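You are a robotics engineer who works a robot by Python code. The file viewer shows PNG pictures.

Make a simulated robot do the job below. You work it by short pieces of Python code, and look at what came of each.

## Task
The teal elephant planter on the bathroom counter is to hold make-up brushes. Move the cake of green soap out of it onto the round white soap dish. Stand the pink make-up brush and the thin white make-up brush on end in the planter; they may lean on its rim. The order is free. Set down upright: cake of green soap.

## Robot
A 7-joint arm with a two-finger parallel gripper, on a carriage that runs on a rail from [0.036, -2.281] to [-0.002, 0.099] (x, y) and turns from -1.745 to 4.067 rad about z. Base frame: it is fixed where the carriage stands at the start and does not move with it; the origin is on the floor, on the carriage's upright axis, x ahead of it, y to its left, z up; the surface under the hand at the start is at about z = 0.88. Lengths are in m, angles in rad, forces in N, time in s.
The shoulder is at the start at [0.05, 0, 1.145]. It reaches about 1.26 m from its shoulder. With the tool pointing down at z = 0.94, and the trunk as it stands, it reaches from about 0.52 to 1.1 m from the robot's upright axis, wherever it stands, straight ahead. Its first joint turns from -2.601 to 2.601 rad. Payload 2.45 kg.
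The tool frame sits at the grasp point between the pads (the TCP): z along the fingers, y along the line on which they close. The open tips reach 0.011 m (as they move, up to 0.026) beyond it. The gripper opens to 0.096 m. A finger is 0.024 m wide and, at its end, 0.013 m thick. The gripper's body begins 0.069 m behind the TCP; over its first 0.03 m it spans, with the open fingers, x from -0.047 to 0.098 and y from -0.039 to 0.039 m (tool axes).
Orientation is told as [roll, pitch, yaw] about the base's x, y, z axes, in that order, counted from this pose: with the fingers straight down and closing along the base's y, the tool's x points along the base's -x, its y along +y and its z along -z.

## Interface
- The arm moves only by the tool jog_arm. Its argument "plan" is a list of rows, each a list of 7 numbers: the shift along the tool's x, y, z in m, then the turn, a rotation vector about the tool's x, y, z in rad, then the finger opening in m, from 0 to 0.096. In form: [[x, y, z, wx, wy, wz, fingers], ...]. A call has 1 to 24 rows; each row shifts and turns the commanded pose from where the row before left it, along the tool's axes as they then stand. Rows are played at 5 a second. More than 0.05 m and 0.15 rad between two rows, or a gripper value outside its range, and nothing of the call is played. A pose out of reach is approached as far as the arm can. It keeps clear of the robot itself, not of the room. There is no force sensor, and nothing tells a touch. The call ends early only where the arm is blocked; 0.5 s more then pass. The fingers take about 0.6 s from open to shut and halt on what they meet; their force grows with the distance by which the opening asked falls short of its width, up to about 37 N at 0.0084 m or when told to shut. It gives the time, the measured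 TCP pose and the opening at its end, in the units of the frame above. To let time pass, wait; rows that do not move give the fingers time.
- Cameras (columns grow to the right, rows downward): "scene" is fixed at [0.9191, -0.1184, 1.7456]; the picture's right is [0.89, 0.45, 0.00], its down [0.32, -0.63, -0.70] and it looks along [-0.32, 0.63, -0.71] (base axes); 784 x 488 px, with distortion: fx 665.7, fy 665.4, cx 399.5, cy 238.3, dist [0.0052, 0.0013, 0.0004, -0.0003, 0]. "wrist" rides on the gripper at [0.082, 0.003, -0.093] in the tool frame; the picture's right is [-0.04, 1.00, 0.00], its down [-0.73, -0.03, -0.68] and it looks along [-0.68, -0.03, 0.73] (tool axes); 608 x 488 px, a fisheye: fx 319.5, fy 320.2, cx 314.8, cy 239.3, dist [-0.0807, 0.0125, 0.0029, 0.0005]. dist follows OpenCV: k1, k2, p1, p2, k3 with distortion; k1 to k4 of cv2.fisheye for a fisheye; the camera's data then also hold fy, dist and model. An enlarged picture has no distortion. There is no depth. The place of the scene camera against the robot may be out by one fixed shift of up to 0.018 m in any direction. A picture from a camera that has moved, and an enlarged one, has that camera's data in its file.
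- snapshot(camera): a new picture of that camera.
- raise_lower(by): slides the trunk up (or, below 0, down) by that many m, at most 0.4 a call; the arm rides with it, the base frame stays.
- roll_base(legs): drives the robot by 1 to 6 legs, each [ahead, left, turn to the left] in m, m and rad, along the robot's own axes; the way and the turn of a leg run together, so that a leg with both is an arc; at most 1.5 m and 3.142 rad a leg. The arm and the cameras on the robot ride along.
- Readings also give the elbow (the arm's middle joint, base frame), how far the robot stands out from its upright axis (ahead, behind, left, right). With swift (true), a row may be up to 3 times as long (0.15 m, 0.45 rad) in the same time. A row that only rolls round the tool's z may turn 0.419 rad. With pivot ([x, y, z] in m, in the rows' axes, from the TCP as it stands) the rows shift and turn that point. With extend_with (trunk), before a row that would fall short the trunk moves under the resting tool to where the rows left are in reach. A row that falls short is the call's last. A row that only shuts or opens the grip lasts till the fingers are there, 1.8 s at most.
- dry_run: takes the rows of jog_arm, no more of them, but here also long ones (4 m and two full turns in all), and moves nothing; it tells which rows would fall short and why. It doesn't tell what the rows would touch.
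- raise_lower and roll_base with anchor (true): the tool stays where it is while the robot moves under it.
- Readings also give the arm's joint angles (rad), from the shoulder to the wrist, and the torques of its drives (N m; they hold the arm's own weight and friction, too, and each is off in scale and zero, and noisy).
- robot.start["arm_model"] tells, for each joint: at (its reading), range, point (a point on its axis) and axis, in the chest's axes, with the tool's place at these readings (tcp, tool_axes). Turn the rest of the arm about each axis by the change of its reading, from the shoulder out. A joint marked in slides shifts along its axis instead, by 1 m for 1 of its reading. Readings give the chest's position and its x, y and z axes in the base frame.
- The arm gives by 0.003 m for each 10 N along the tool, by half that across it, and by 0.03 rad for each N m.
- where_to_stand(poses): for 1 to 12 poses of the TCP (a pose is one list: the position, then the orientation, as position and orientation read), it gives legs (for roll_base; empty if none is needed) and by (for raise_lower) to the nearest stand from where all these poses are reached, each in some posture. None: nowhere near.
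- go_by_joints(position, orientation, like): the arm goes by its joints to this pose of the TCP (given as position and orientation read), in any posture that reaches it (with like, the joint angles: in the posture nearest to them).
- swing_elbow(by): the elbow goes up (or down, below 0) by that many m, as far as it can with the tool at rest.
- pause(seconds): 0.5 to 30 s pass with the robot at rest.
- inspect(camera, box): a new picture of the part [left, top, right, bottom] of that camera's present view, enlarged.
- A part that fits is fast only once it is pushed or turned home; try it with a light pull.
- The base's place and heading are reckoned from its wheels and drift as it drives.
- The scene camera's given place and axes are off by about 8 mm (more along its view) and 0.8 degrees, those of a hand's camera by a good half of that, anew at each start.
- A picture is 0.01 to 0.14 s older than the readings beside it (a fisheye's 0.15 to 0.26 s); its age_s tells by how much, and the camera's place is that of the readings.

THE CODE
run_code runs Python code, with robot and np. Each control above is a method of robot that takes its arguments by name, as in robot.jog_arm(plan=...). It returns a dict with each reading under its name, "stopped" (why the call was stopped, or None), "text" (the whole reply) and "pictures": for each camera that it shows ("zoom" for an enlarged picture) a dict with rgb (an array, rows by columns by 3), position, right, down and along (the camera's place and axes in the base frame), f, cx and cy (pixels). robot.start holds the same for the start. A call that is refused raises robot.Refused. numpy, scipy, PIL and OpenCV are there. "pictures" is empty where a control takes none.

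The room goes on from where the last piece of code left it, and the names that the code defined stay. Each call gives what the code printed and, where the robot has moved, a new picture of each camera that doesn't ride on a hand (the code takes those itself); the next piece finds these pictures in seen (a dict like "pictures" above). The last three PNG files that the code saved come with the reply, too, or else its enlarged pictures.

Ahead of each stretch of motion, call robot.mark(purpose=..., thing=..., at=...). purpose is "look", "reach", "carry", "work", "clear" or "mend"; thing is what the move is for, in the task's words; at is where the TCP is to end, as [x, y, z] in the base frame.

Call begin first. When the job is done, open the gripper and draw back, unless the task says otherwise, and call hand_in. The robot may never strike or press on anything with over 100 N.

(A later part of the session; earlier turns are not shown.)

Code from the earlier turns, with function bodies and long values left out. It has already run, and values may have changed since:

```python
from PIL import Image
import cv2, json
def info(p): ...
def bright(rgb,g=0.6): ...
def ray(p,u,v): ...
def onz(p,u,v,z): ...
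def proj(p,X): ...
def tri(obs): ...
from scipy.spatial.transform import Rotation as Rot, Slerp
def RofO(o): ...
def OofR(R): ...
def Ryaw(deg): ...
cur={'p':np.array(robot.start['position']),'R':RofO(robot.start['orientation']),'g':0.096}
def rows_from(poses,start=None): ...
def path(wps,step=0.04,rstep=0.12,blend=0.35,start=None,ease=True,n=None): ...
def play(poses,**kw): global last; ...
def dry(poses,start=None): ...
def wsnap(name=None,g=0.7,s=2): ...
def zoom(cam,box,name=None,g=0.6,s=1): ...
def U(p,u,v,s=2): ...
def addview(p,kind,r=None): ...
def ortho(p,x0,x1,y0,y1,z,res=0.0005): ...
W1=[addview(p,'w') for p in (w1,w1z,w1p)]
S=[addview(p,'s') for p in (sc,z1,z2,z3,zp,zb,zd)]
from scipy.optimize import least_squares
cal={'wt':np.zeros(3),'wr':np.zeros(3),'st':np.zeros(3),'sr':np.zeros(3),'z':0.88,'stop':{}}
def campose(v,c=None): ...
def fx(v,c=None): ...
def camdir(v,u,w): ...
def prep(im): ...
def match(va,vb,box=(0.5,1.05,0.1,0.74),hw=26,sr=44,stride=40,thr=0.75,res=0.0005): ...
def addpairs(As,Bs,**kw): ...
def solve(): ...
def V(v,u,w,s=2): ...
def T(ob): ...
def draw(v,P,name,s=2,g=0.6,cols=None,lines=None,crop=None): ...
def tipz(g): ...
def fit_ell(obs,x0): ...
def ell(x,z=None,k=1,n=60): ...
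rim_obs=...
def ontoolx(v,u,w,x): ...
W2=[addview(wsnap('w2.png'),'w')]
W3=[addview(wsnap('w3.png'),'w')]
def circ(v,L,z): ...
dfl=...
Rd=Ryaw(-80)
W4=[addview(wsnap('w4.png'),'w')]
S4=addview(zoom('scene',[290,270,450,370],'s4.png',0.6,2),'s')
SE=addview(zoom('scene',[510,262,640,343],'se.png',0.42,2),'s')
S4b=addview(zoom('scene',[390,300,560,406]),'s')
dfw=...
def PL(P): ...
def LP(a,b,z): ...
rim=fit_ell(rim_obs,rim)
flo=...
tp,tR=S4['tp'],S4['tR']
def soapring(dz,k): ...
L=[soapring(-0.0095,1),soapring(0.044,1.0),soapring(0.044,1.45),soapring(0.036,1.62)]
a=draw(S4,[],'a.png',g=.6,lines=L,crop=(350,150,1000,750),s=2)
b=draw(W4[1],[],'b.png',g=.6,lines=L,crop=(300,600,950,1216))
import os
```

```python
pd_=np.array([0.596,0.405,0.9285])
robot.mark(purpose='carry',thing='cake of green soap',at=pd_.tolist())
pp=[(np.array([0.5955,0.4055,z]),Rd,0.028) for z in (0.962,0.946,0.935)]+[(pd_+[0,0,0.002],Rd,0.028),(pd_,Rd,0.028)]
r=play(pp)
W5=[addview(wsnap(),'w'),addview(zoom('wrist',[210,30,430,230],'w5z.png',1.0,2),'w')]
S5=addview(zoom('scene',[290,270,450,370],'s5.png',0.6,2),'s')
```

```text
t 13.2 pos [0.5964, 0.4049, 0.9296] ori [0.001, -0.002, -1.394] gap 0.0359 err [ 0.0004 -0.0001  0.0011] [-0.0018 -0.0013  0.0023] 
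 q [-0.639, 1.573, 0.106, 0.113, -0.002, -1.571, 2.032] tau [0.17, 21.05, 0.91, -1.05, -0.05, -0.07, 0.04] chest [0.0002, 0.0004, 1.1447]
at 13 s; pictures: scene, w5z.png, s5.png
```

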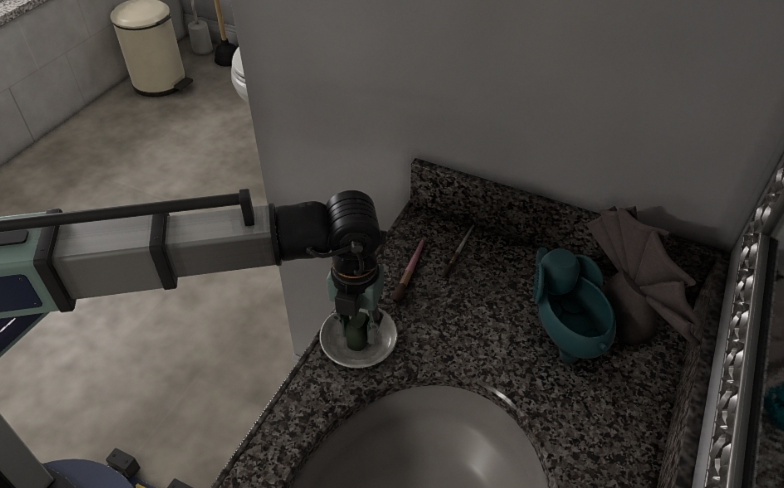

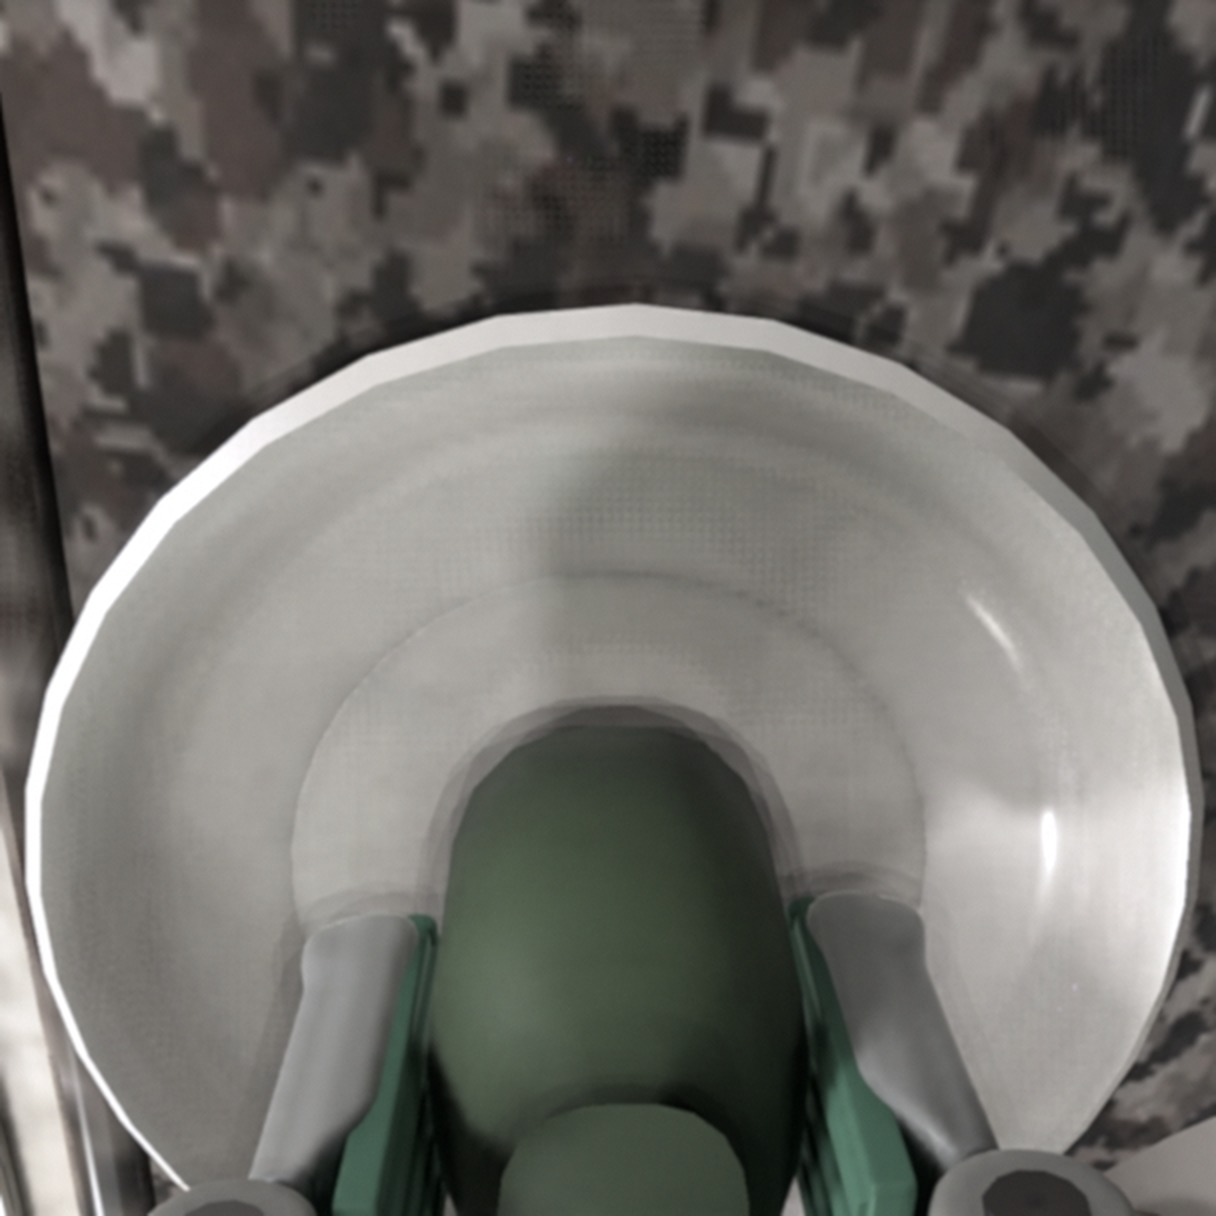

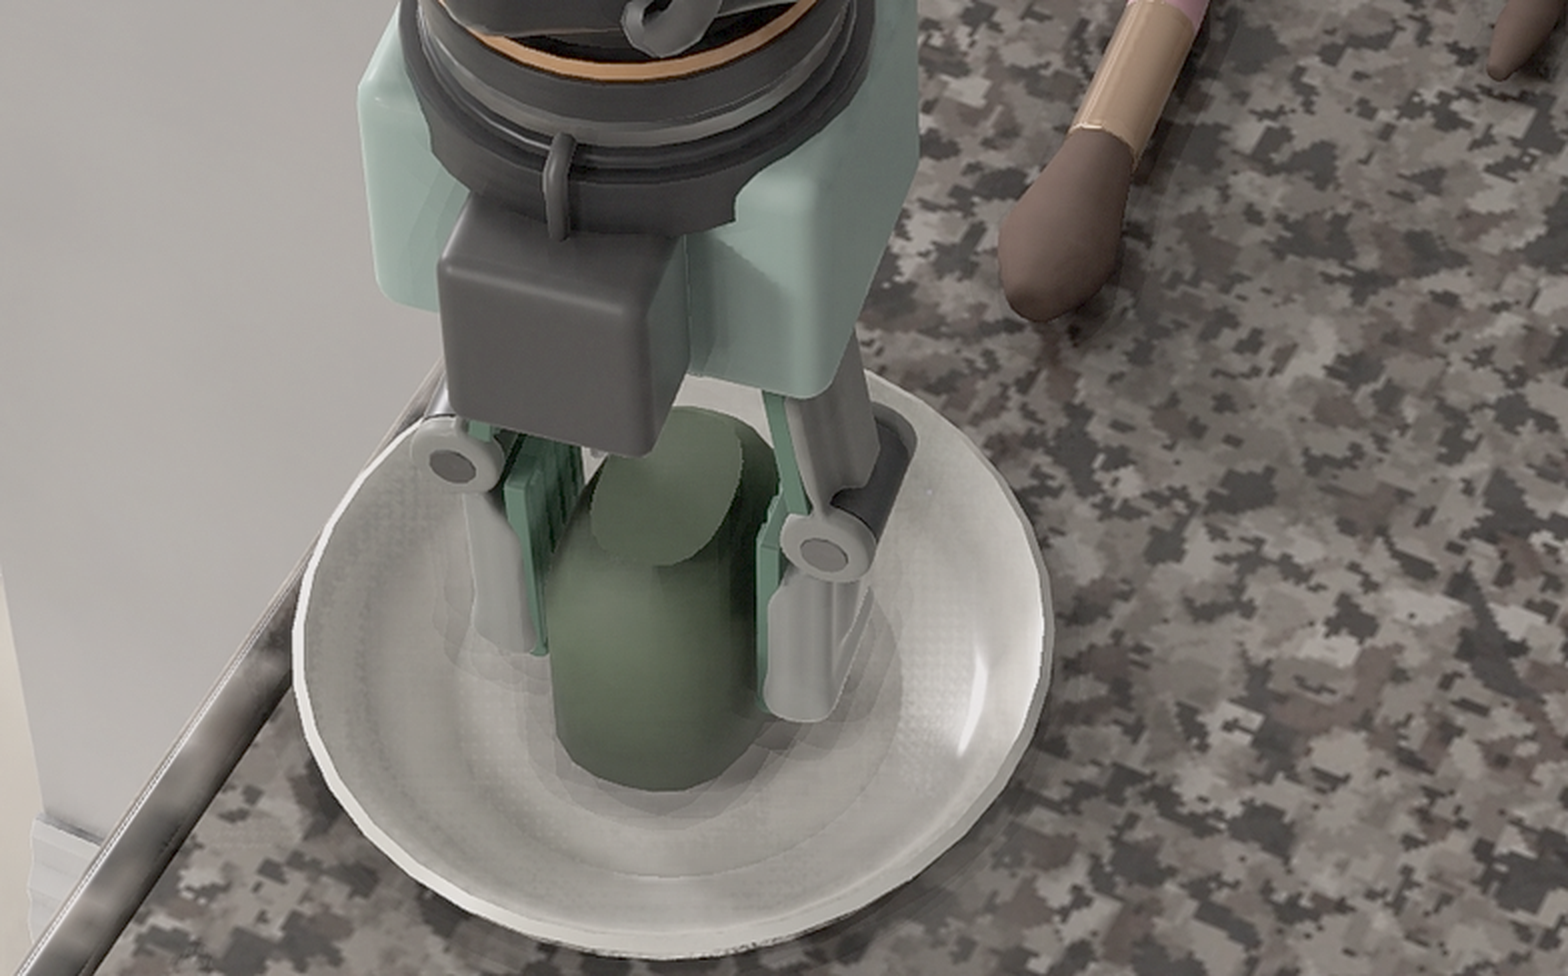

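```python
zc=cal['z']; F=fx(S[5])
def brush_from(F,L):
    out=[]
    for n,(u1,w1),(u2,w2),h in L:
        u,w=(u1+u2)/2,(w1+w2)/2; P=onz(F,(u+.5)/2-.5,(w+.5)/2-.5,zc+h)
        dep=(P-F['position'])@F['along']; out.append(P); print(n,P,'diam',round(np.hypot(u1-u2,w1-w2)/2/F['f']*dep,4),'s',round(np.linalg.norm(P-out[0]),4))
    d=out[0]-out[2]; print('azimuth',np.degrees(np.arctan2(d[1],d[0]))); return np.array(out)
pk=brush_from(F,[('end',(633,241),(671,255),.0033),('fer1',(462,569),(537,601),.008),('fer2',(396,712),(468,742),.0095),('head',(320,825),(445,868),.0103),('tip',(340,895),(372,905),.0112)])
wh=brush_from(F,[('end',(1187,73),(1206,81),.0018),('fer1',(1008,364),(1046,383),.0037),('fer2',(937,487),(974,505),.0043),('head',(878,570),(932,595),.0048),('tip',(864,642),(882,650),.0052)])
head_top=fit_ell([(S[3],[(560,66),(630,83),(675,135),(660,185),(590,211),(520,195),(478,145),(485,90)]),(W1[1],[(470,610),(503,640),(500,700),(450,760),(395,785),(363,755),(375,690),(420,632)]),(W2[1],[(215,60),(270,220),(400,345),(580,398),(760,330),(880,190),(920,40)])],[.85,.625,.99,.023,.02,-.8])
print(PL(head_top[:3]))
sils=[(SE,[(456,362),(500,383),(580,397),(650,386),(720,356),(765,318),(792,278),(822,180),(845,80),(835,10),(800,-400),(380,-400),(370,0),(330,200)]),
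 (W1[2],[(553,175),(570,240),(610,295),(690,347),(835,378),(930,365),(1020,328),(1120,250),(1215,148),(1600,-600),(700,-900),(560,0)]),
 (W2[1],[(110,0),(150,140),(215,260),(295,352),(385,418),(480,455),(580,464),(680,447),(775,400),(862,328),(935,225),(990,110),(1015,0),(1100,-1500),(0,-1500)])]
hc=PL(head_top[:3])
for z in np.arange(0.99,0.925,-0.005):
    ks=[]
    for v,sil in sils:
        sil=np.array(sil,np.float32); best=0
        for rr in np.arange(0.01,0.05,0.0005):
            t=np.linspace(-1.3,1.3,20); q=(proj(fx(v),np.array([LP(hc[0]+rr*np.cos(a),rr*np.sin(a)*head_top[4]/head_top[3],z) for a in t]))+.5)*2-.5
            if min(cv2.pointPolygonTest(sil,(float(a),float(b)),True) for a,b in q)>-4: best=rr
        ks.append(best)
    print(round(z,3),np.round(ks,4))
print('far corner',PL(onz(fx(SE),822/2,187/2,rim[2])),'near corner',PL(onz(fx(SE),468/2,275/2,rim[2])))
```

```text
end [0.592  0.6566 0.8817] diam 0.0069 s 0.0
fer1 [0.604  0.5719 0.8864] diam 0.0132 s 0.0858
fer2 [0.6081 0.5386 0.8879] diam 0.0124 s 0.1193
head [0.6124 0.5125 0.8887] diam 0.0207 s 0.1458
tip [0.6138 0.5003 0.8896] diam 0.0052 s 0.158
azimuth 97.78392353419878
end [0.6589 0.7392 0.8802] diam 0.0036 s 0.0
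fer1 [0.6608 0.6581 0.8821] diam 0.0071 s 0.0811
fer2 [0.6612 0.6266 0.8827] diam 0.0068 s 0.1127
head [0.6616 0.6048 0.8832] diam 0.0097 s 0.1344
tip [0.6626 0.5896 0.8836] diam 0.0032 s 0.1497
azimuth 91.20842154365135
ell [ 0.8485  0.622   0.9931  0.02    0.0209 -0.5992] deg -34.33214117332028 rms 0.0012050481201556155
[-0.0684  0.0006  0.9931]
0.99 [0.0255 0.022  0.025 ]
0.985 [0.027 0.025 0.026]
0.98 [0.0285 0.0275 0.0275]
0.975 [0.0295 0.0295 0.029 ]
0.97 [0.03   0.0295 0.03  ]
0.965 [0.03   0.03   0.0315]
0.96 [0.0305 0.03   0.033 ]
0.955 [0.0305 0.03   0.034 ]
0.95 [0.0305 0.03   0.0355]
0.945 [0.0295 0.029  0.0365]
0.94 [0.0265 0.0275 0.0375]
0.935 [0.0235 0.026  0.039 ]
0.93 [0.0205 0.024  0.04  ]
far corner [-0.0502  0.0255  0.9584] near corner [-0.0498 -0.0268  0.9584]
at 13 s; pictures: none, as the robot has not moved
```

```python
print('leg outline',[np.round(PL(onz(fx(SE),u/2,w/2,0.9065))[:2],4).tolist() for u,w in [(624,443),(612,490),(620,527),(660,575),(720,608),(790,617),(848,603),(891,556),(790,485),(700,453)]])
def Rpick(az,phi):
    az,phi=np.radians([az,phi]); h=np.array([np.cos(az),np.sin(az),0]); n=np.array([0,0,1.])
    z=np.sin(phi)*h-np.cos(phi)*n; x=np.cos(phi)*h+np.sin(phi)*n; return np.c_[x,np.cross(z,x),z]
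corner=np.array([-0.012,0,0.026])
def on_brush(B,s):
    d=(B[2]-B[0])/np.linalg.norm(B[2]-B[0]); return B[0]+d*s
Rp=Rpick(97.8,40); c=on_brush(pk,0.111); c[2]=zc+0.002; pp_=c-Rp@corner; print('pick tcp',pp_)
def Rplace(h_tool,hw,psi):
    """tool orientation that takes h_tool (toward the handle end) to hw, fingers pointing to azimuth psi"""
    hw=hw/np.linalg.norm(hw); h_tool=h_tool/np.linalg.norm(h_tool)
    f=np.array([np.cos(np.radians(psi)),np.sin(np.radians(psi)),0]); f=f-hw*(f@hw); f/=np.linalg.norm(f)
    g=np.array([0,0,1.])-h_tool*h_tool[2]; g/=np.linalg.norm(g)
    return np.c_[hw,f,np.cross(hw,f)]@np.c_[h_tool,g,np.cross(h_tool,g)].T
def joints(p,R,zs=1.1446):
    wc=p-R[:,2]*0.2166; d=wc-np.array([0.05,0,zs]); L=np.linalg.norm(d); d/=L
    az=np.arctan2(d[1],d[0]); el=np.arcsin(d[2]); l=np.array([-np.sin(az),np.cos(az),0]); u=np.cross(d,l)
    z=R[:,2]; j6=-np.arccos(z@d); j5=np.arctan2(z@l,-(z@u)); ax=np.cross(d,z); ax/=np.linalg.norm(ax)
    j7=np.arctan2(np.cross(ax,R[:,1])@z,ax@R[:,1]); return np.array([-az,np.pi/2+el,L,j5,j6,j7]),wc
print(joints(cur['p'],cur['R'])[0], joints(pp_,Rp))
ht=Rp.T@(pk[0]-pk[2]); ht/=np.linalg.norm(ht); et=Rp.T@(pk[0]-pp_); print('h tool',ht,'end in tool',et)
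base=LP(-0.031,0.025,0.9065); hw=base-LP(-0.040,0.027,0.9584); Rq=Rplace(ht,hw,40); pq=base-Rq@et; print('place',pq,OofR(Rq),joints(pq,Rq),'turn',np.degrees(Rot.from_matrix(Rp.T@Rq).magnitude()))
sl=Slerp([0,1],Rot.from_matrix([Rp,Rq]))
for t in np.linspace(0,1,7):
    R=sl(t).as_matrix(); p=(1-t)*(pp_+[0,0,0.12])+t*(pq+[0,0,0.08]); print(round(t,2),joints(p,R)[0],'end',p+R@et,'cam',p+R@[0.098,0,-0.069])
dry([(pd_+[0,0,0.06],Rd,0.056),(pp_+[0,0,0.06],Rp,0.036),(pp_,Rp,0.036),(pp_+[0,0,0.12],Rp,0.01),(pq+[0,0,0.08],Rq,0.01),(pq,Rq,0.01)])
```

```text
leg outline [[-0.0538, 0.0086], [-0.0467, 0.0032], [-0.0405, 0.0013], [-0.0314, 0.0027], [-0.0239, 0.0079], [-0.0198, 0.0162], [-0.0197, 0.0249], [-0.0253, 0.0344], [-0.0405, 0.0271], [-0.0491, 0.0178]]
pick tcp [0.608  0.5394 0.9081]
[-0.6382  1.5715  0.6798  0.     -1.5715  2.0345] (array([-0.6079,  1.4707,  0.7064,  0.6631, -1.1948,  1.879 ]), array([0.6269, 0.4014, 1.074 ]))
h tool [0.7316 0.0003 0.6817] end in tool [0.0738 0.     0.0963]
place [0.8657 0.6168 1.0248] [-0.2454 -0.778   0.8724] (array([-0.6687,  1.6052,  0.8678, -0.1392, -0.807 , -0.0488]), array([0.7305, 0.5377, 1.1745])) turn 144.84278422259536
0.0 [-0.6079  1.6409  0.7046  0.6304 -1.3308  1.9866] end [0.592  0.6566 1.0017] cam [0.6039 0.5698 1.1439]
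0.17 [-0.6281  1.6802  0.7572  0.4548 -1.3974  1.6723] end [0.612  0.6562 0.992 ] cam [0.6065 0.5904 1.1454]
0.33 [-0.6523  1.7061  0.7985  0.2762 -1.403   1.3467] end [0.6437 0.6474 0.98  ] cam [0.6134 0.5972 1.1364]
0.5 [-0.6738  1.7191  0.8281  0.1101 -1.3479  1.0146] end [0.6891 0.634  0.97  ] cam [0.6308 0.5914 1.1207]
0.67 [-0.6864  1.7204  0.8479 -0.0262 -1.2371  0.6768] end [0.7477 0.6207 0.9661] cam [0.6633 0.5762 1.1032]
0.83 [-0.6856  1.7118  0.8615 -0.1142 -1.0812  0.3251] end [0.8168 0.612  0.9711] cam [0.7126 0.5566 1.0893]
1.0 [-0.6687  1.6968  0.8743 -0.1285 -0.8977 -0.065 ] end [0.8919 0.6117 0.9865] cam [0.7777 0.5381 1.0837]
6 rows
every row is in reach
at 13 s; pictures: scene
```

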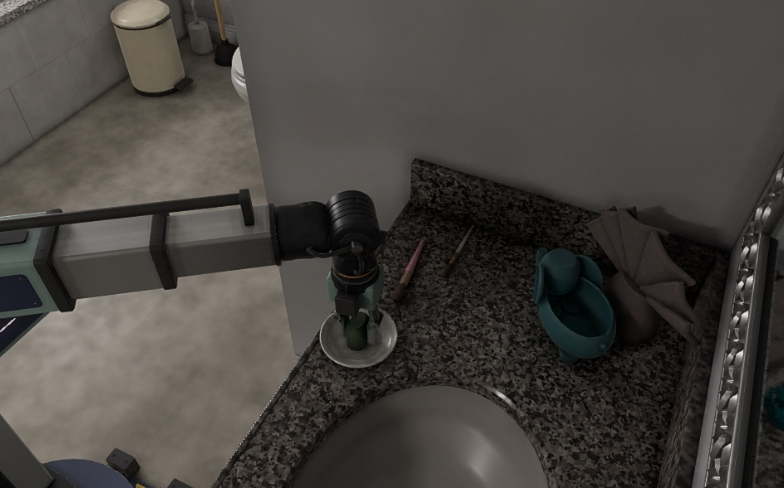

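```python
robot.mark(purpose='clear',thing='cake of green soap',at=[0.596,0.405,0.985])
r=play([(pd_,Rd,0.056),(pd_+[0,0,0.008],Rd,0.056),(pd_+[0,0,0.03],Rd,0.056),(pd_+[0,0.002,0.056],Rd,0.056)])
robot.mark(purpose='reach',thing='pink make-up brush',at=pp_.tolist())
Rmid=Slerp([0,1],Rot.from_matrix([Rd,Rp]))(0.55).as_matrix()
r=play(path([([0.603,0.485,0.995],Rmid,0.044),(pp_+[0,0,0.045],Rp,0.036)],step=0.035,rstep=0.12))
W6=[addview(wsnap('w6.png'),'w'),addview(zoom('wrist',[190,0,450,260],'w6z.png',0.6,2),'w')]
S6=addview(zoom('scene',[300,230,500,375],'s6.png',0.6,2),'s')
```

```text
t 14.8 pos [0.5972, 0.407, 0.9842] ori [0.001, -0.002, -1.394] gap 0.056 err [ 0.0012 -0.     -0.0003] [-0.0018 -0.0013  0.0023] 
 q [-0.641, 1.651, 0.108, 0.115, -0.002, -1.649, 2.035] tau [-0.25, 25.22, 5.14, 1.79, -0.03, -0.1, 0.1] chest [0.0004, 0.0005, 1.1446]
t 17.2 pos [0.6081, 0.5406, 0.9514] ori [-0.001, 0.695, -1.437] gap 0.0353 err [ 0.0001  0.0012 -0.0017] [-0.0032  0.0003 -0.0017] 
 q [-0.609, 1.532, 0.119, 0.124, 0.646, -1.244, 1.922] tau [-0.24, 26.25, -0.56, -1.46, 0.79, 0.16, 0.2] chest [0.0004, 0.0005, 1.1446]
at 17 s; pictures: scene, w6.png, w6z.png, s6.png
```

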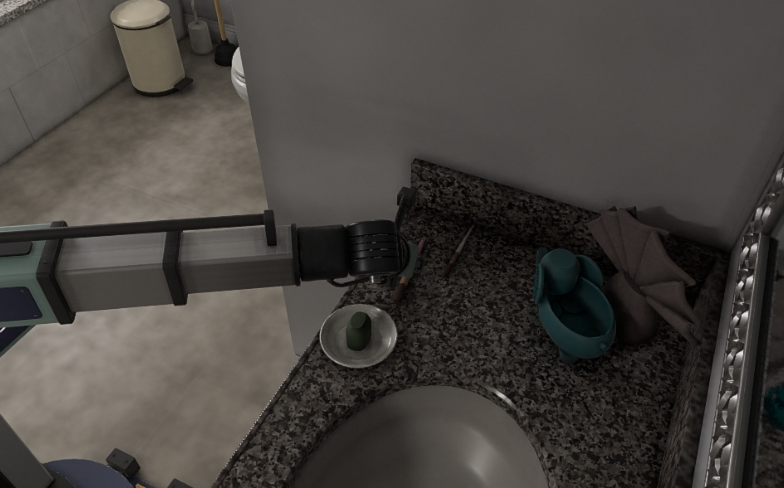

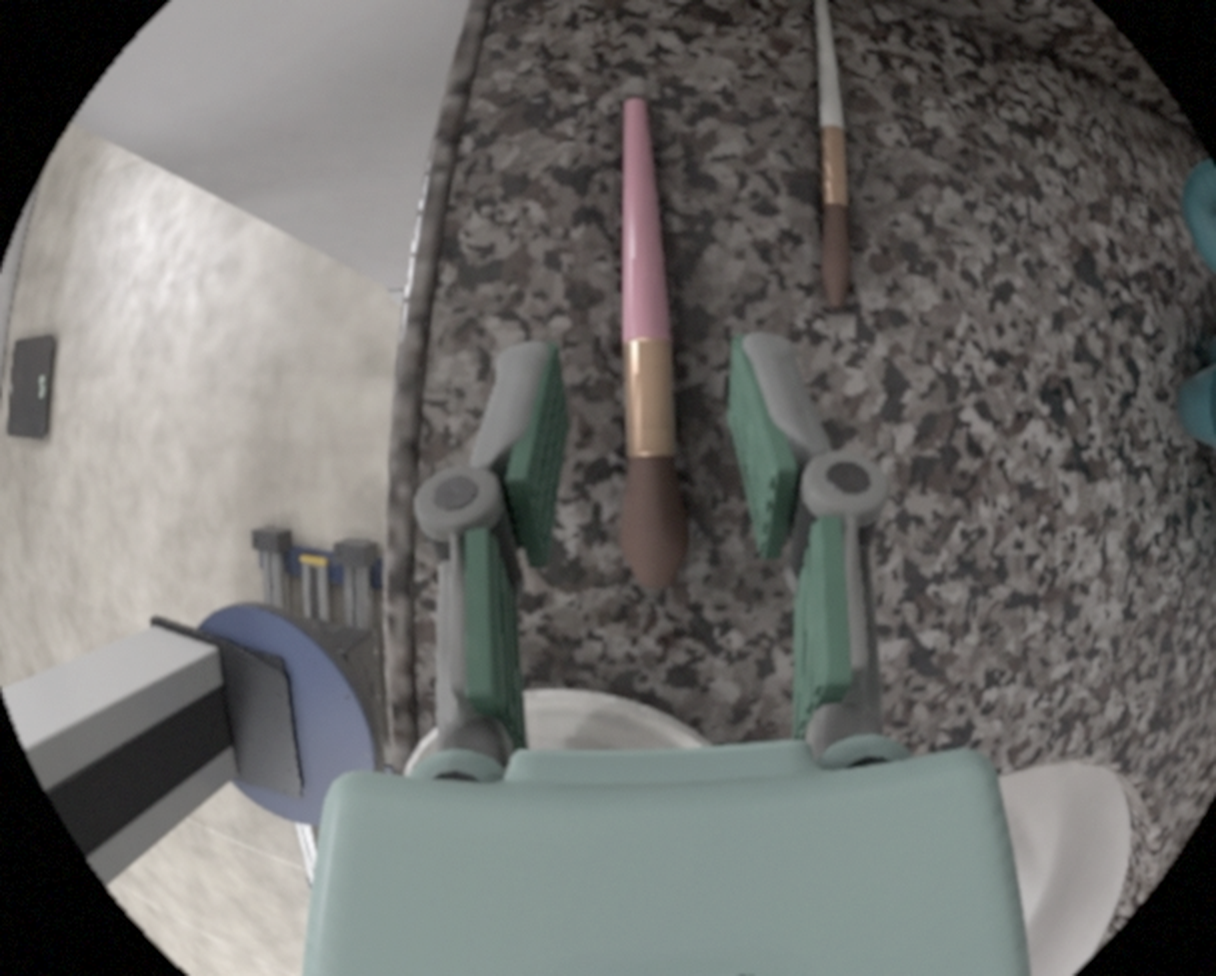

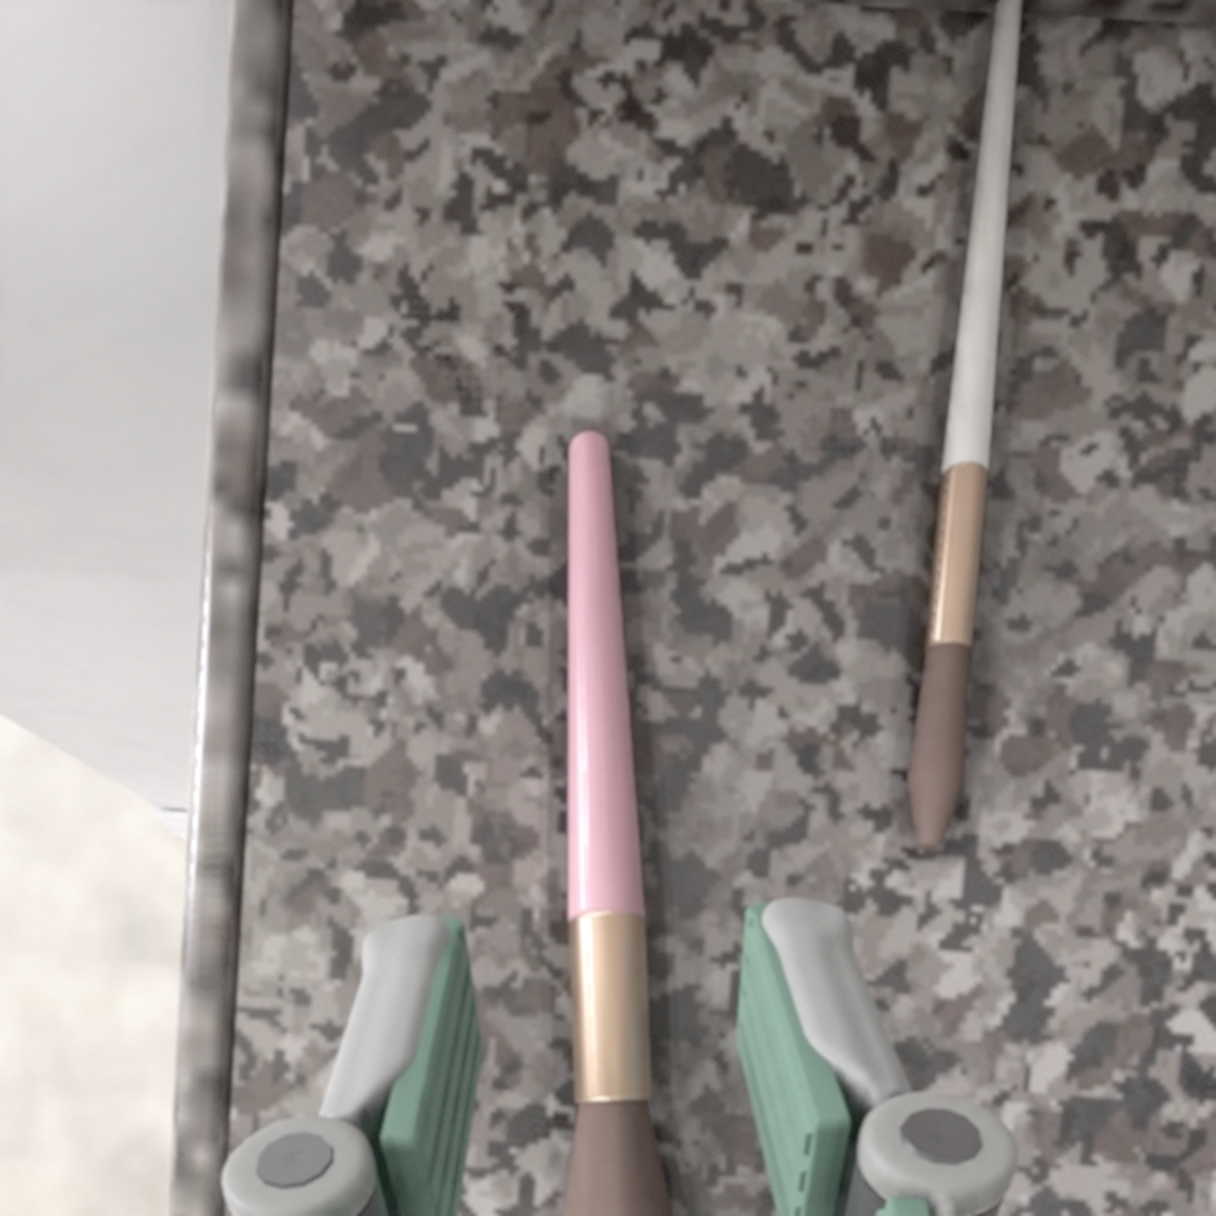

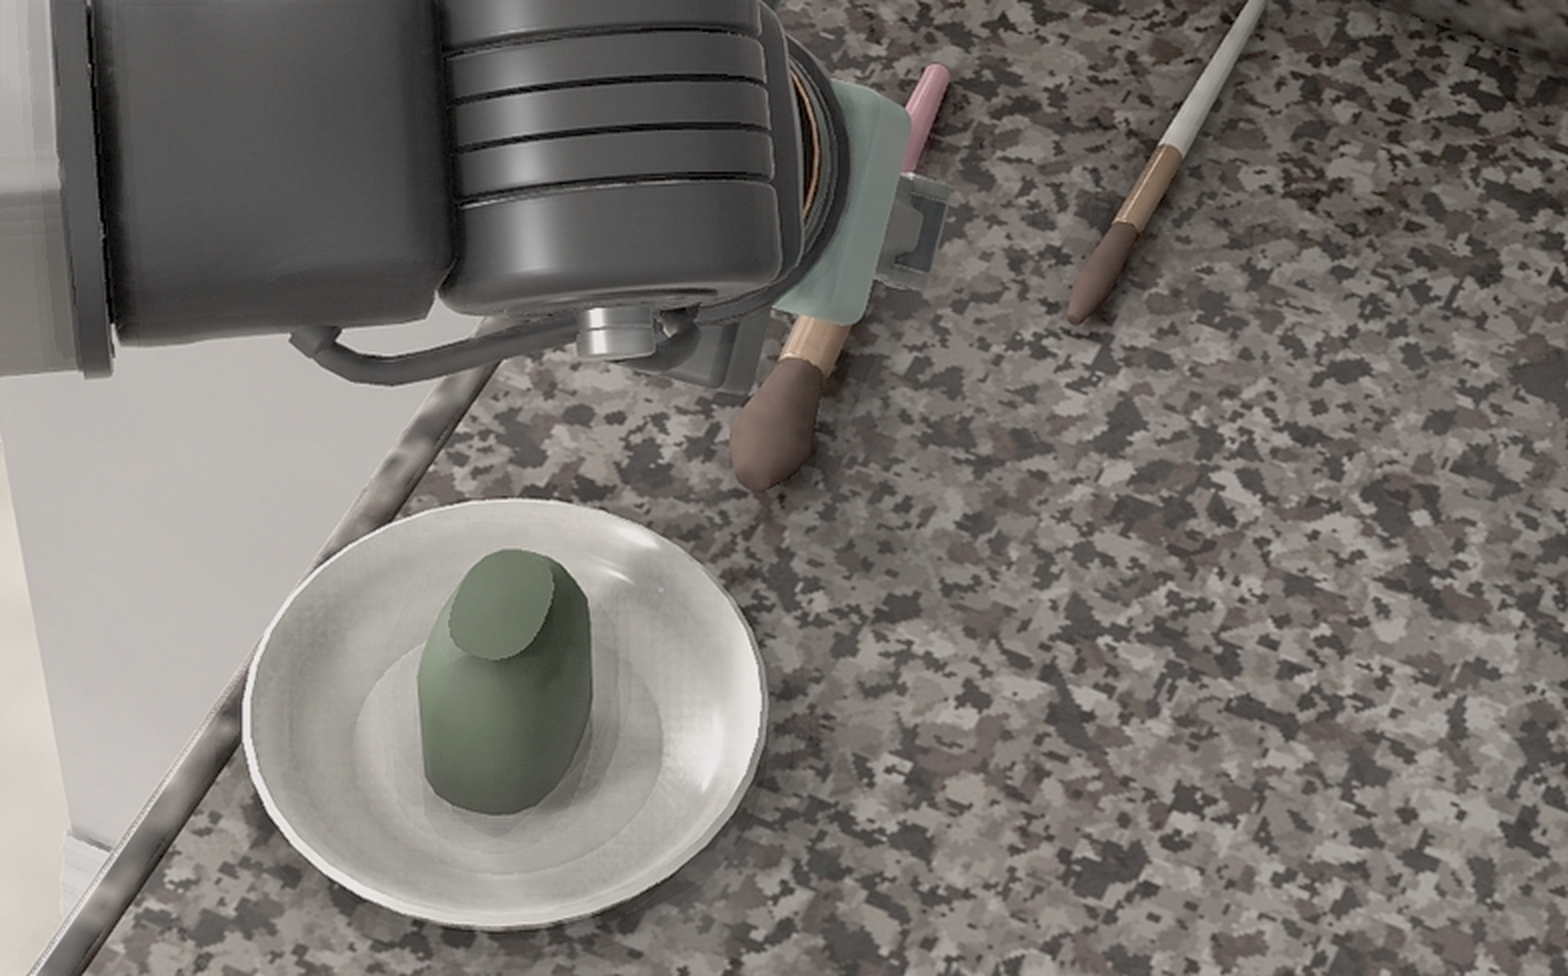

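```python
W6.append(addview(zoom('wrist',[370,30,540,200]),'w'))
addpairs(W6[1:],[S[5],S[9],S4b])
solve(); zc=cal['z']
F=fx(W6[1])
pk2=brush_from(F,[('end',(569,440),(609,440),.0033),('fer1',(570,915),(645,914),.008),('fer2',(578,1102),(651,1100),.0095)])
wh2=brush_from(F,[('near end',(996,10),(1021,10),.002),('fer1',(944,466),(988,466),.0037),('fer2',(929,643),(972,643),.0043)])
print(T([V(S[5],499,585),V(W6[1],607,914)]),T([V(S[5],432,727),V(W6[1],614,1101)]),T([V(S[5],1027,373),V(W6[1],966,466)]),T([V(S[5],955,496),V(W6[1],950,643)]),T([V(S[5],652,245),V(W6[1],589,438)]))
```

```text
56 [-0.0013 -0.0007  0.    ] | 33 [-0.0017 -0.0006  0.    ] | 32 [-0.0018 -0.0006  0.    ] | 36 [-0.0019 -0.0007  0.    ] | 
{'wt': array([ 0.0002, -0.003 ,  0.0007]), 'wr': array([-0.0019, -0.0133,  0.0065]), 'st': array([ 0.0087, -0.0191,  0.0176]), 'sr': array([ 0.0006, -0.0113, -0.0065]), 'z': np.float64(0.8787)}
sd [0.0005 0.0005 0.0006 0.0008 0.001  0.0012 0.0014 0.0012 0.0014 0.001
 0.0011 0.0012 0.0006]
rms plane 0.49659313900673596 pts [0.5, 0.3, 0.7, 0.5, 0.5] tool [1.3, 1.5, 0.8, 0.4, 0.3, 0.2, 1.5, 1.6, 1.7, 1.9]
{0.0: array([ 0.0004,  0.0006, -0.0004,  0.0001,  0.0002, -0.0013]), 3.5: array([-0.    ,  0.    , -0.    , -0.0012,  0.0009,  0.    ]), 5.8: array([-0.0001,  0.0006, -0.0004,  0.0003, -0.0003, -0.0004]), 12.0: array([-0.0001,  0.0001,  0.0013,  0.0003, -0.0007,  0.0006]), 17.2: array([-0.001 , -0.0003, -0.0002, -0.0009, -0.0008,  0.0004])}
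end [0.5922 0.6569 0.882 ] diam 0.0074 s 0.0
fer1 [0.6043 0.5706 0.8867] diam 0.0139 s 0.0873
fer2 [0.609  0.5364 0.8882] diam 0.0136 s 0.1218
azimuth 97.94499688354993
near end [0.6596 0.737  0.8807] diam 0.0045 s 0.0
fer1 [0.6612 0.6577 0.8824] diam 0.008 s 0.0793
fer2 [0.662  0.6261 0.883 ] diam 0.0079 s 0.111
azimuth 91.28923670251909
(array([0.6045, 0.5708, 0.8873]), [0.0004, 0.0004]) (array([0.6092, 0.5366, 0.8902]), [0.0003, 0.0003]) (array([0.6613, 0.6579, 0.8822]), [0.0, 0.0]) (array([0.6619, 0.6259, 0.8833]), [0.0001, 0.0001]) (array([0.592 , 0.6578, 0.8809]), [0.0001, 0.0001])
at 17 s; pictures: 059_zoom.png
```

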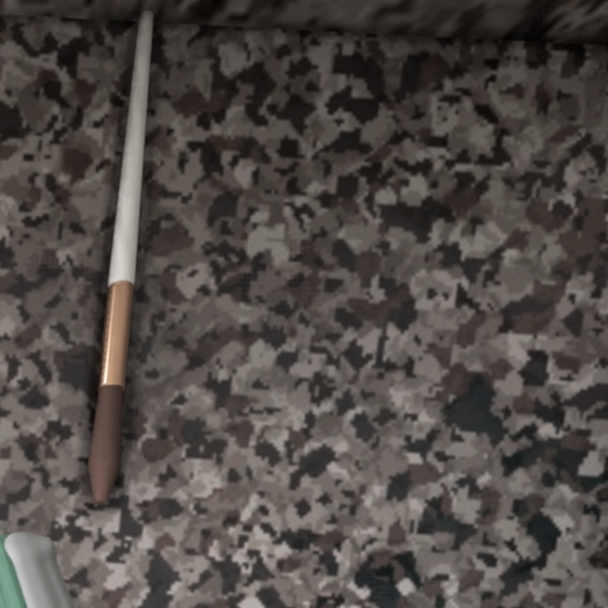

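```python
pk=np.array([[0.5921,0.6585,0.8818],[0.6044,0.5707,0.887],[0.6091,0.5365,0.889]])
Rp=Rpick(97.9,40); c=on_brush(pk,0.115); c[2]=zc+0.003; pp_=c-Rp@corner+[0.0008,-0.0005,0]; print(pp_)
robot.mark(purpose='reach',thing='pink make-up brush',at=pp_.tolist())
pp=[(pp_+[0,0,dz],Rp,g) for dz,g in ((0.032,0.034),(0.016,0.031),(0.005,0.028),(0,0.028))]+[(pp_,Rp,0.004)]
r=play(pp)
W7=[addview(wsnap('w7.png'),'w'),addview(zoom('wrist',[190,60,450,320],'w7z.png',0.6,2),'w')]
```

```text
[0.6098 0.5368 0.9094]
t 19.1 pos [0.61, 0.537, 0.9084] ori [-0.001, 0.695, -1.435] gap 0.0191 err [ 0.0002  0.0002 -0.001 ] [-0.0032  0.0003 -0.0014] 
 q [-0.604, 1.471, 0.12, 0.126, 0.661, -1.199, 1.878] tau [-0.72, 25.6, -2.63, -3.46, 0.87, 0.2, 0.08] chest [0.0004, 0.0005, 1.1446]
at 19 s; pictures: scene, w7.png, w7z.png
```

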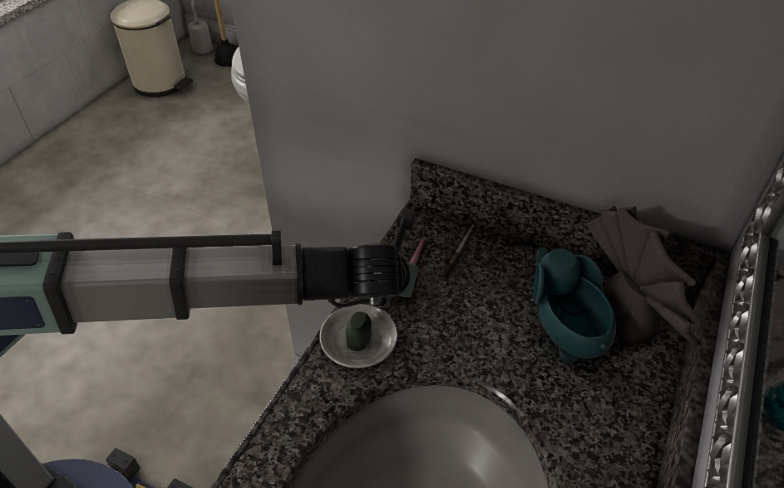

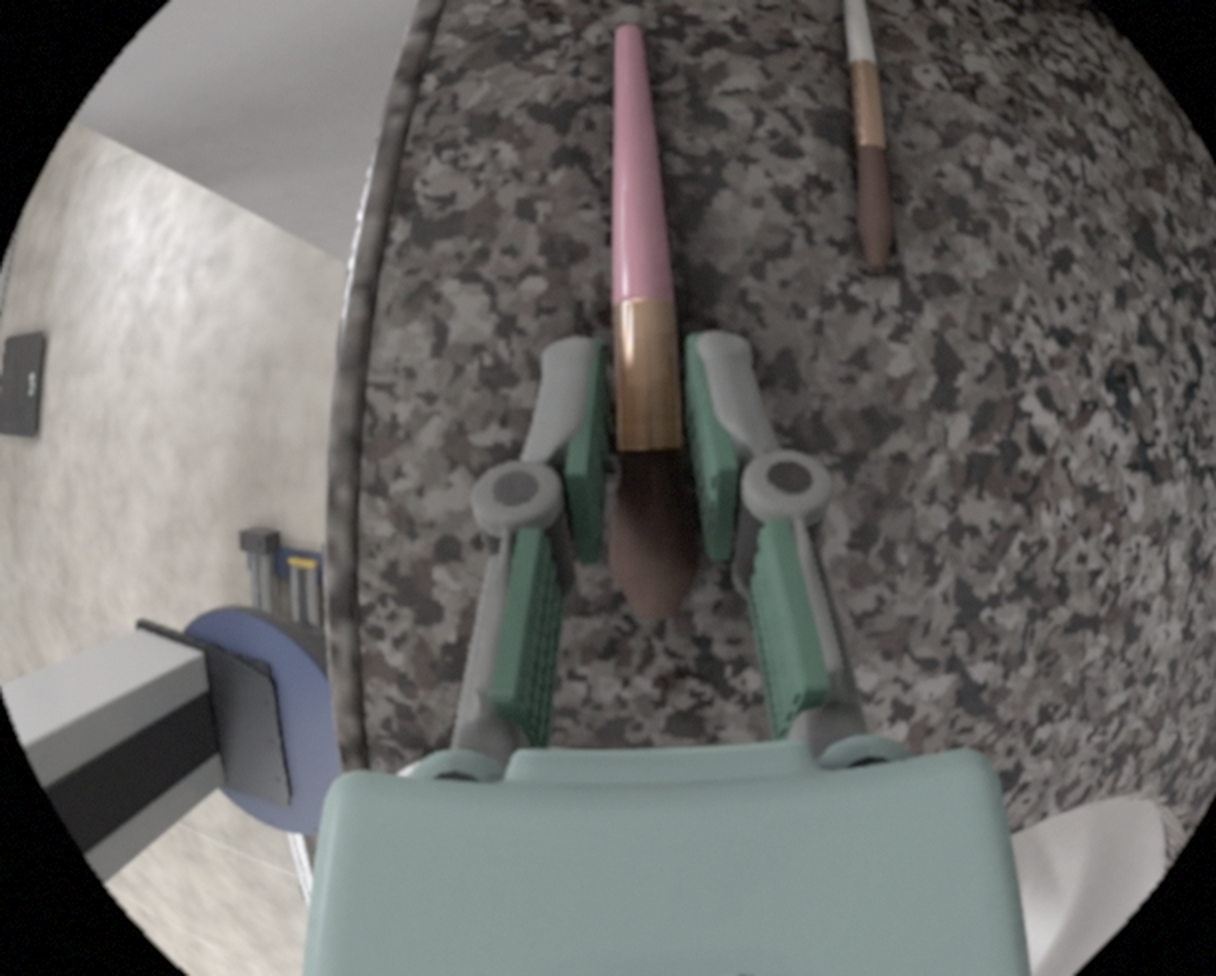

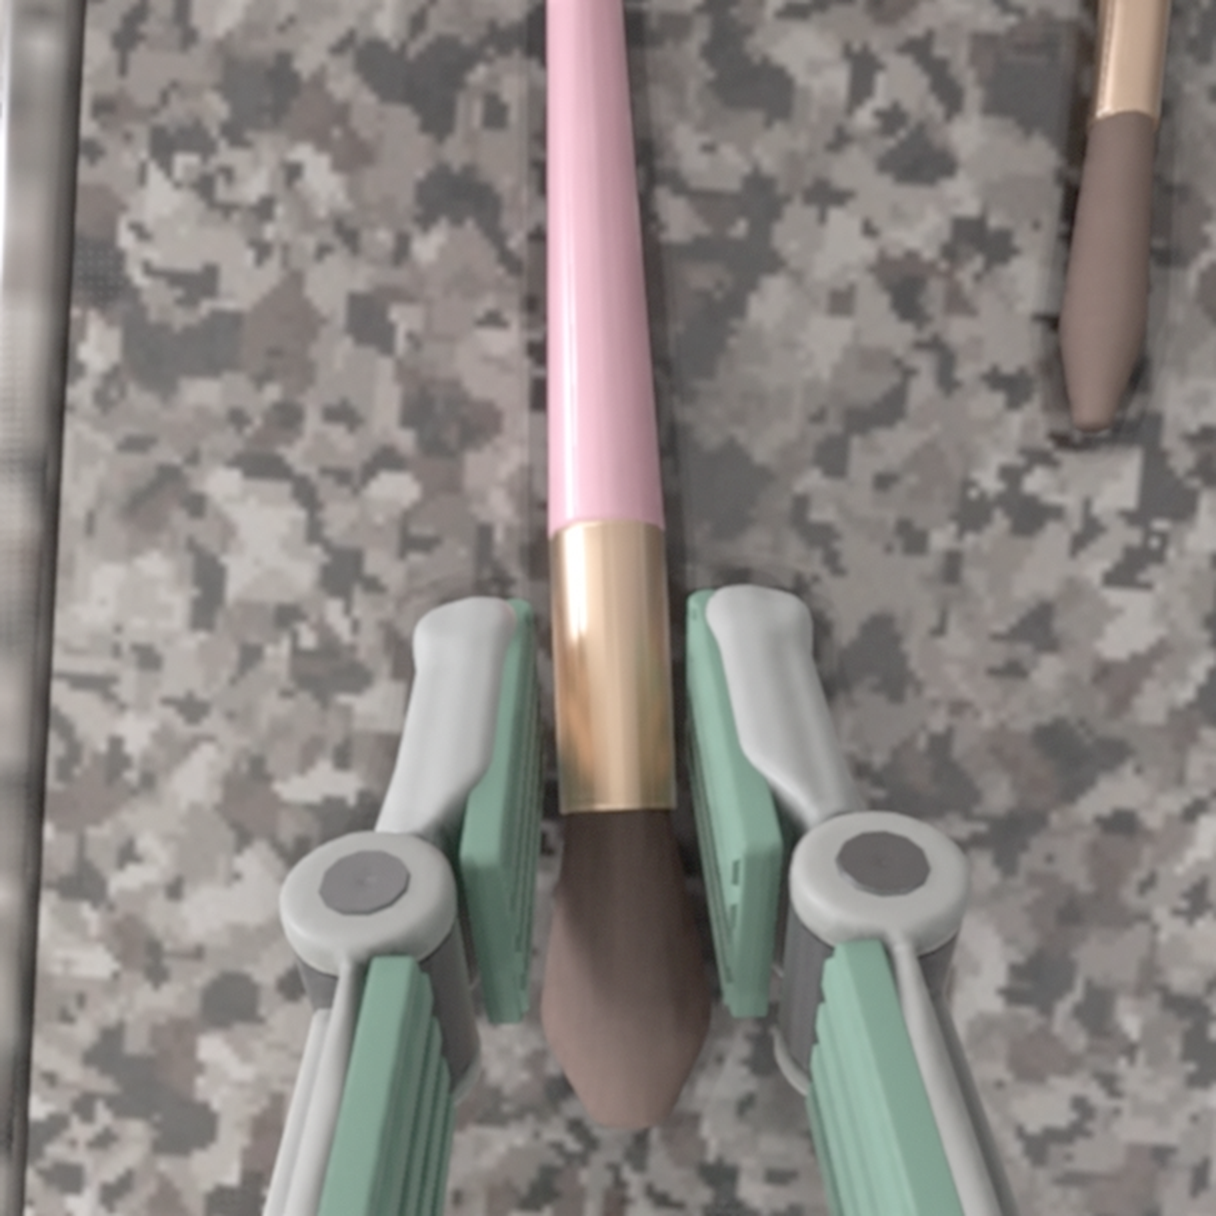

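```python
rim=fit_ell(rim_obs,rim)
ear_obs=[(-1,W3[0],[(330,48),(290,100),(245,210),(228,320),(240,400),(275,432),(320,400),(360,330)]),
(1,W3[0],[(945,35),(980,80),(1040,190),(1066,300),(1055,380),(1020,412),(975,390),(930,310)]),
(-1,W2[0],[(465,30),(440,75),(405,150),(390,205),(400,240),(425,232)]),
(1,S[3],[(685,109),(710,108),(780,135),(840,200),(875,270),(872,330),(853,358)]),
(-1,S[3],[(410,171),(432,200),(436,300),(420,410),(388,482),(362,455),(359,370),(378,250)]),
(-1,W1[1],[(335,588),(354,605),(335,665),(280,728),(220,775),(183,792),(168,770),(200,712),(260,640)]),
(1,W1[1],[(517,720),(500,800),(455,865),(415,886),(393,875)])]
ER=[]
for sgn,v,L in ear_obs:
    for u,w in L:
        o,d=ray(fx(v),(u+.5)/2-.5,(w+.5)/2-.5); o2=PL(o); d2=PL(o+d)-o2; m=np.array([1,sgn,1]); ER.append((o2*m,d2*m))
def ear_ring(x,k=1,n=240):
    t=np.linspace(0,2*np.pi,n); R=Rot.from_euler('ZXY',x[3:6]).as_matrix(); return x[:3]+np.c_[k*x[6]*np.cos(t),0*t,k*x[7]*np.sin(t)]@R.T
def f(x):
    Rg=ear_ring(x); r=[]
    for o,d in ER:
        e1=np.cross(d,[1,0,0]); e1/=np.linalg.norm(e1); e2=np.cross(d,e1); q=np.c_[(Rg-o)@e1,(Rg-o)@e2]*1000
        r.append(-cv2.pointPolygonTest(q.astype(np.float32),(0.,0.),True)/1000-x[8])
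    return np.r_[r,(x[8]-0.003)*1]
best=min((least_squares(f,[-0.05,0.048,0.965,a0,0,0,0.027,0.025,0.003],x_scale=[.01]*3+[.3]*3+[.01]*3,diff_step=1e-3) for a0 in (0.3,0.6)),key=lambda s:s.cost)
ear=best.x; print(ear,np.sqrt(np.mean(best.fun**2))); Rg=ear_ring(ear,n=13); print(Rg)
L=[np.array([LP(a,s*b,z) for a,b,z in ear_ring(ear)]) for s in (1,-1)]
hprof=[(0.9931,0.020),(0.99,0.0235),(0.985,0.026),(0.98,0.028),(0.975,0.0295),(0.97,0.030),(0.96,0.0305),(0.95,0.0305),(0.94,0.027)]
t=np.linspace(0,2*np.pi,80)
L+=[np.array([LP(-0.0684+rr*np.cos(a),1.03*rr*np.sin(a),z) for a in t]) for z,rr in (hprof[0],hprof[4])]+[ell(rim)]
draw(S[3],[],'a.png',g=.5,lines=L,crop=(250,0,1100,900)); draw(W3[0],[],'b.png',g=.6,lines=L);
```

```text
ell [ 0.8953  0.5717  0.9586  0.0623  0.044  -0.8111] deg -46.472327537232 rms 0.0005545041082079596
[-0.0571  0.0405  0.9576  0.4323  0.0324  0.2474  0.0308  0.034   0.0023] 0.0006547103893889683
[[-0.0301  0.0532  0.9501]
 [-0.0297  0.0527  0.9676]
 [-0.0367  0.049   0.9824]
 [-0.0491  0.043   0.9906]
 [-0.0637  0.0363  0.9899]
 [-0.0765  0.0307  0.9806]
 [-0.0841  0.0277  0.9651]
 [-0.0845  0.0282  0.9476]
 [-0.0776  0.0319  0.9328]
 [-0.0651  0.0379  0.9246]
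 [-0.0506  0.0446  0.9253]
 [-0.0378  0.0502  0.9346]
 [-0.0301  0.0532  0.9501]]
at 19 s; pictures: a.png, b.png
```

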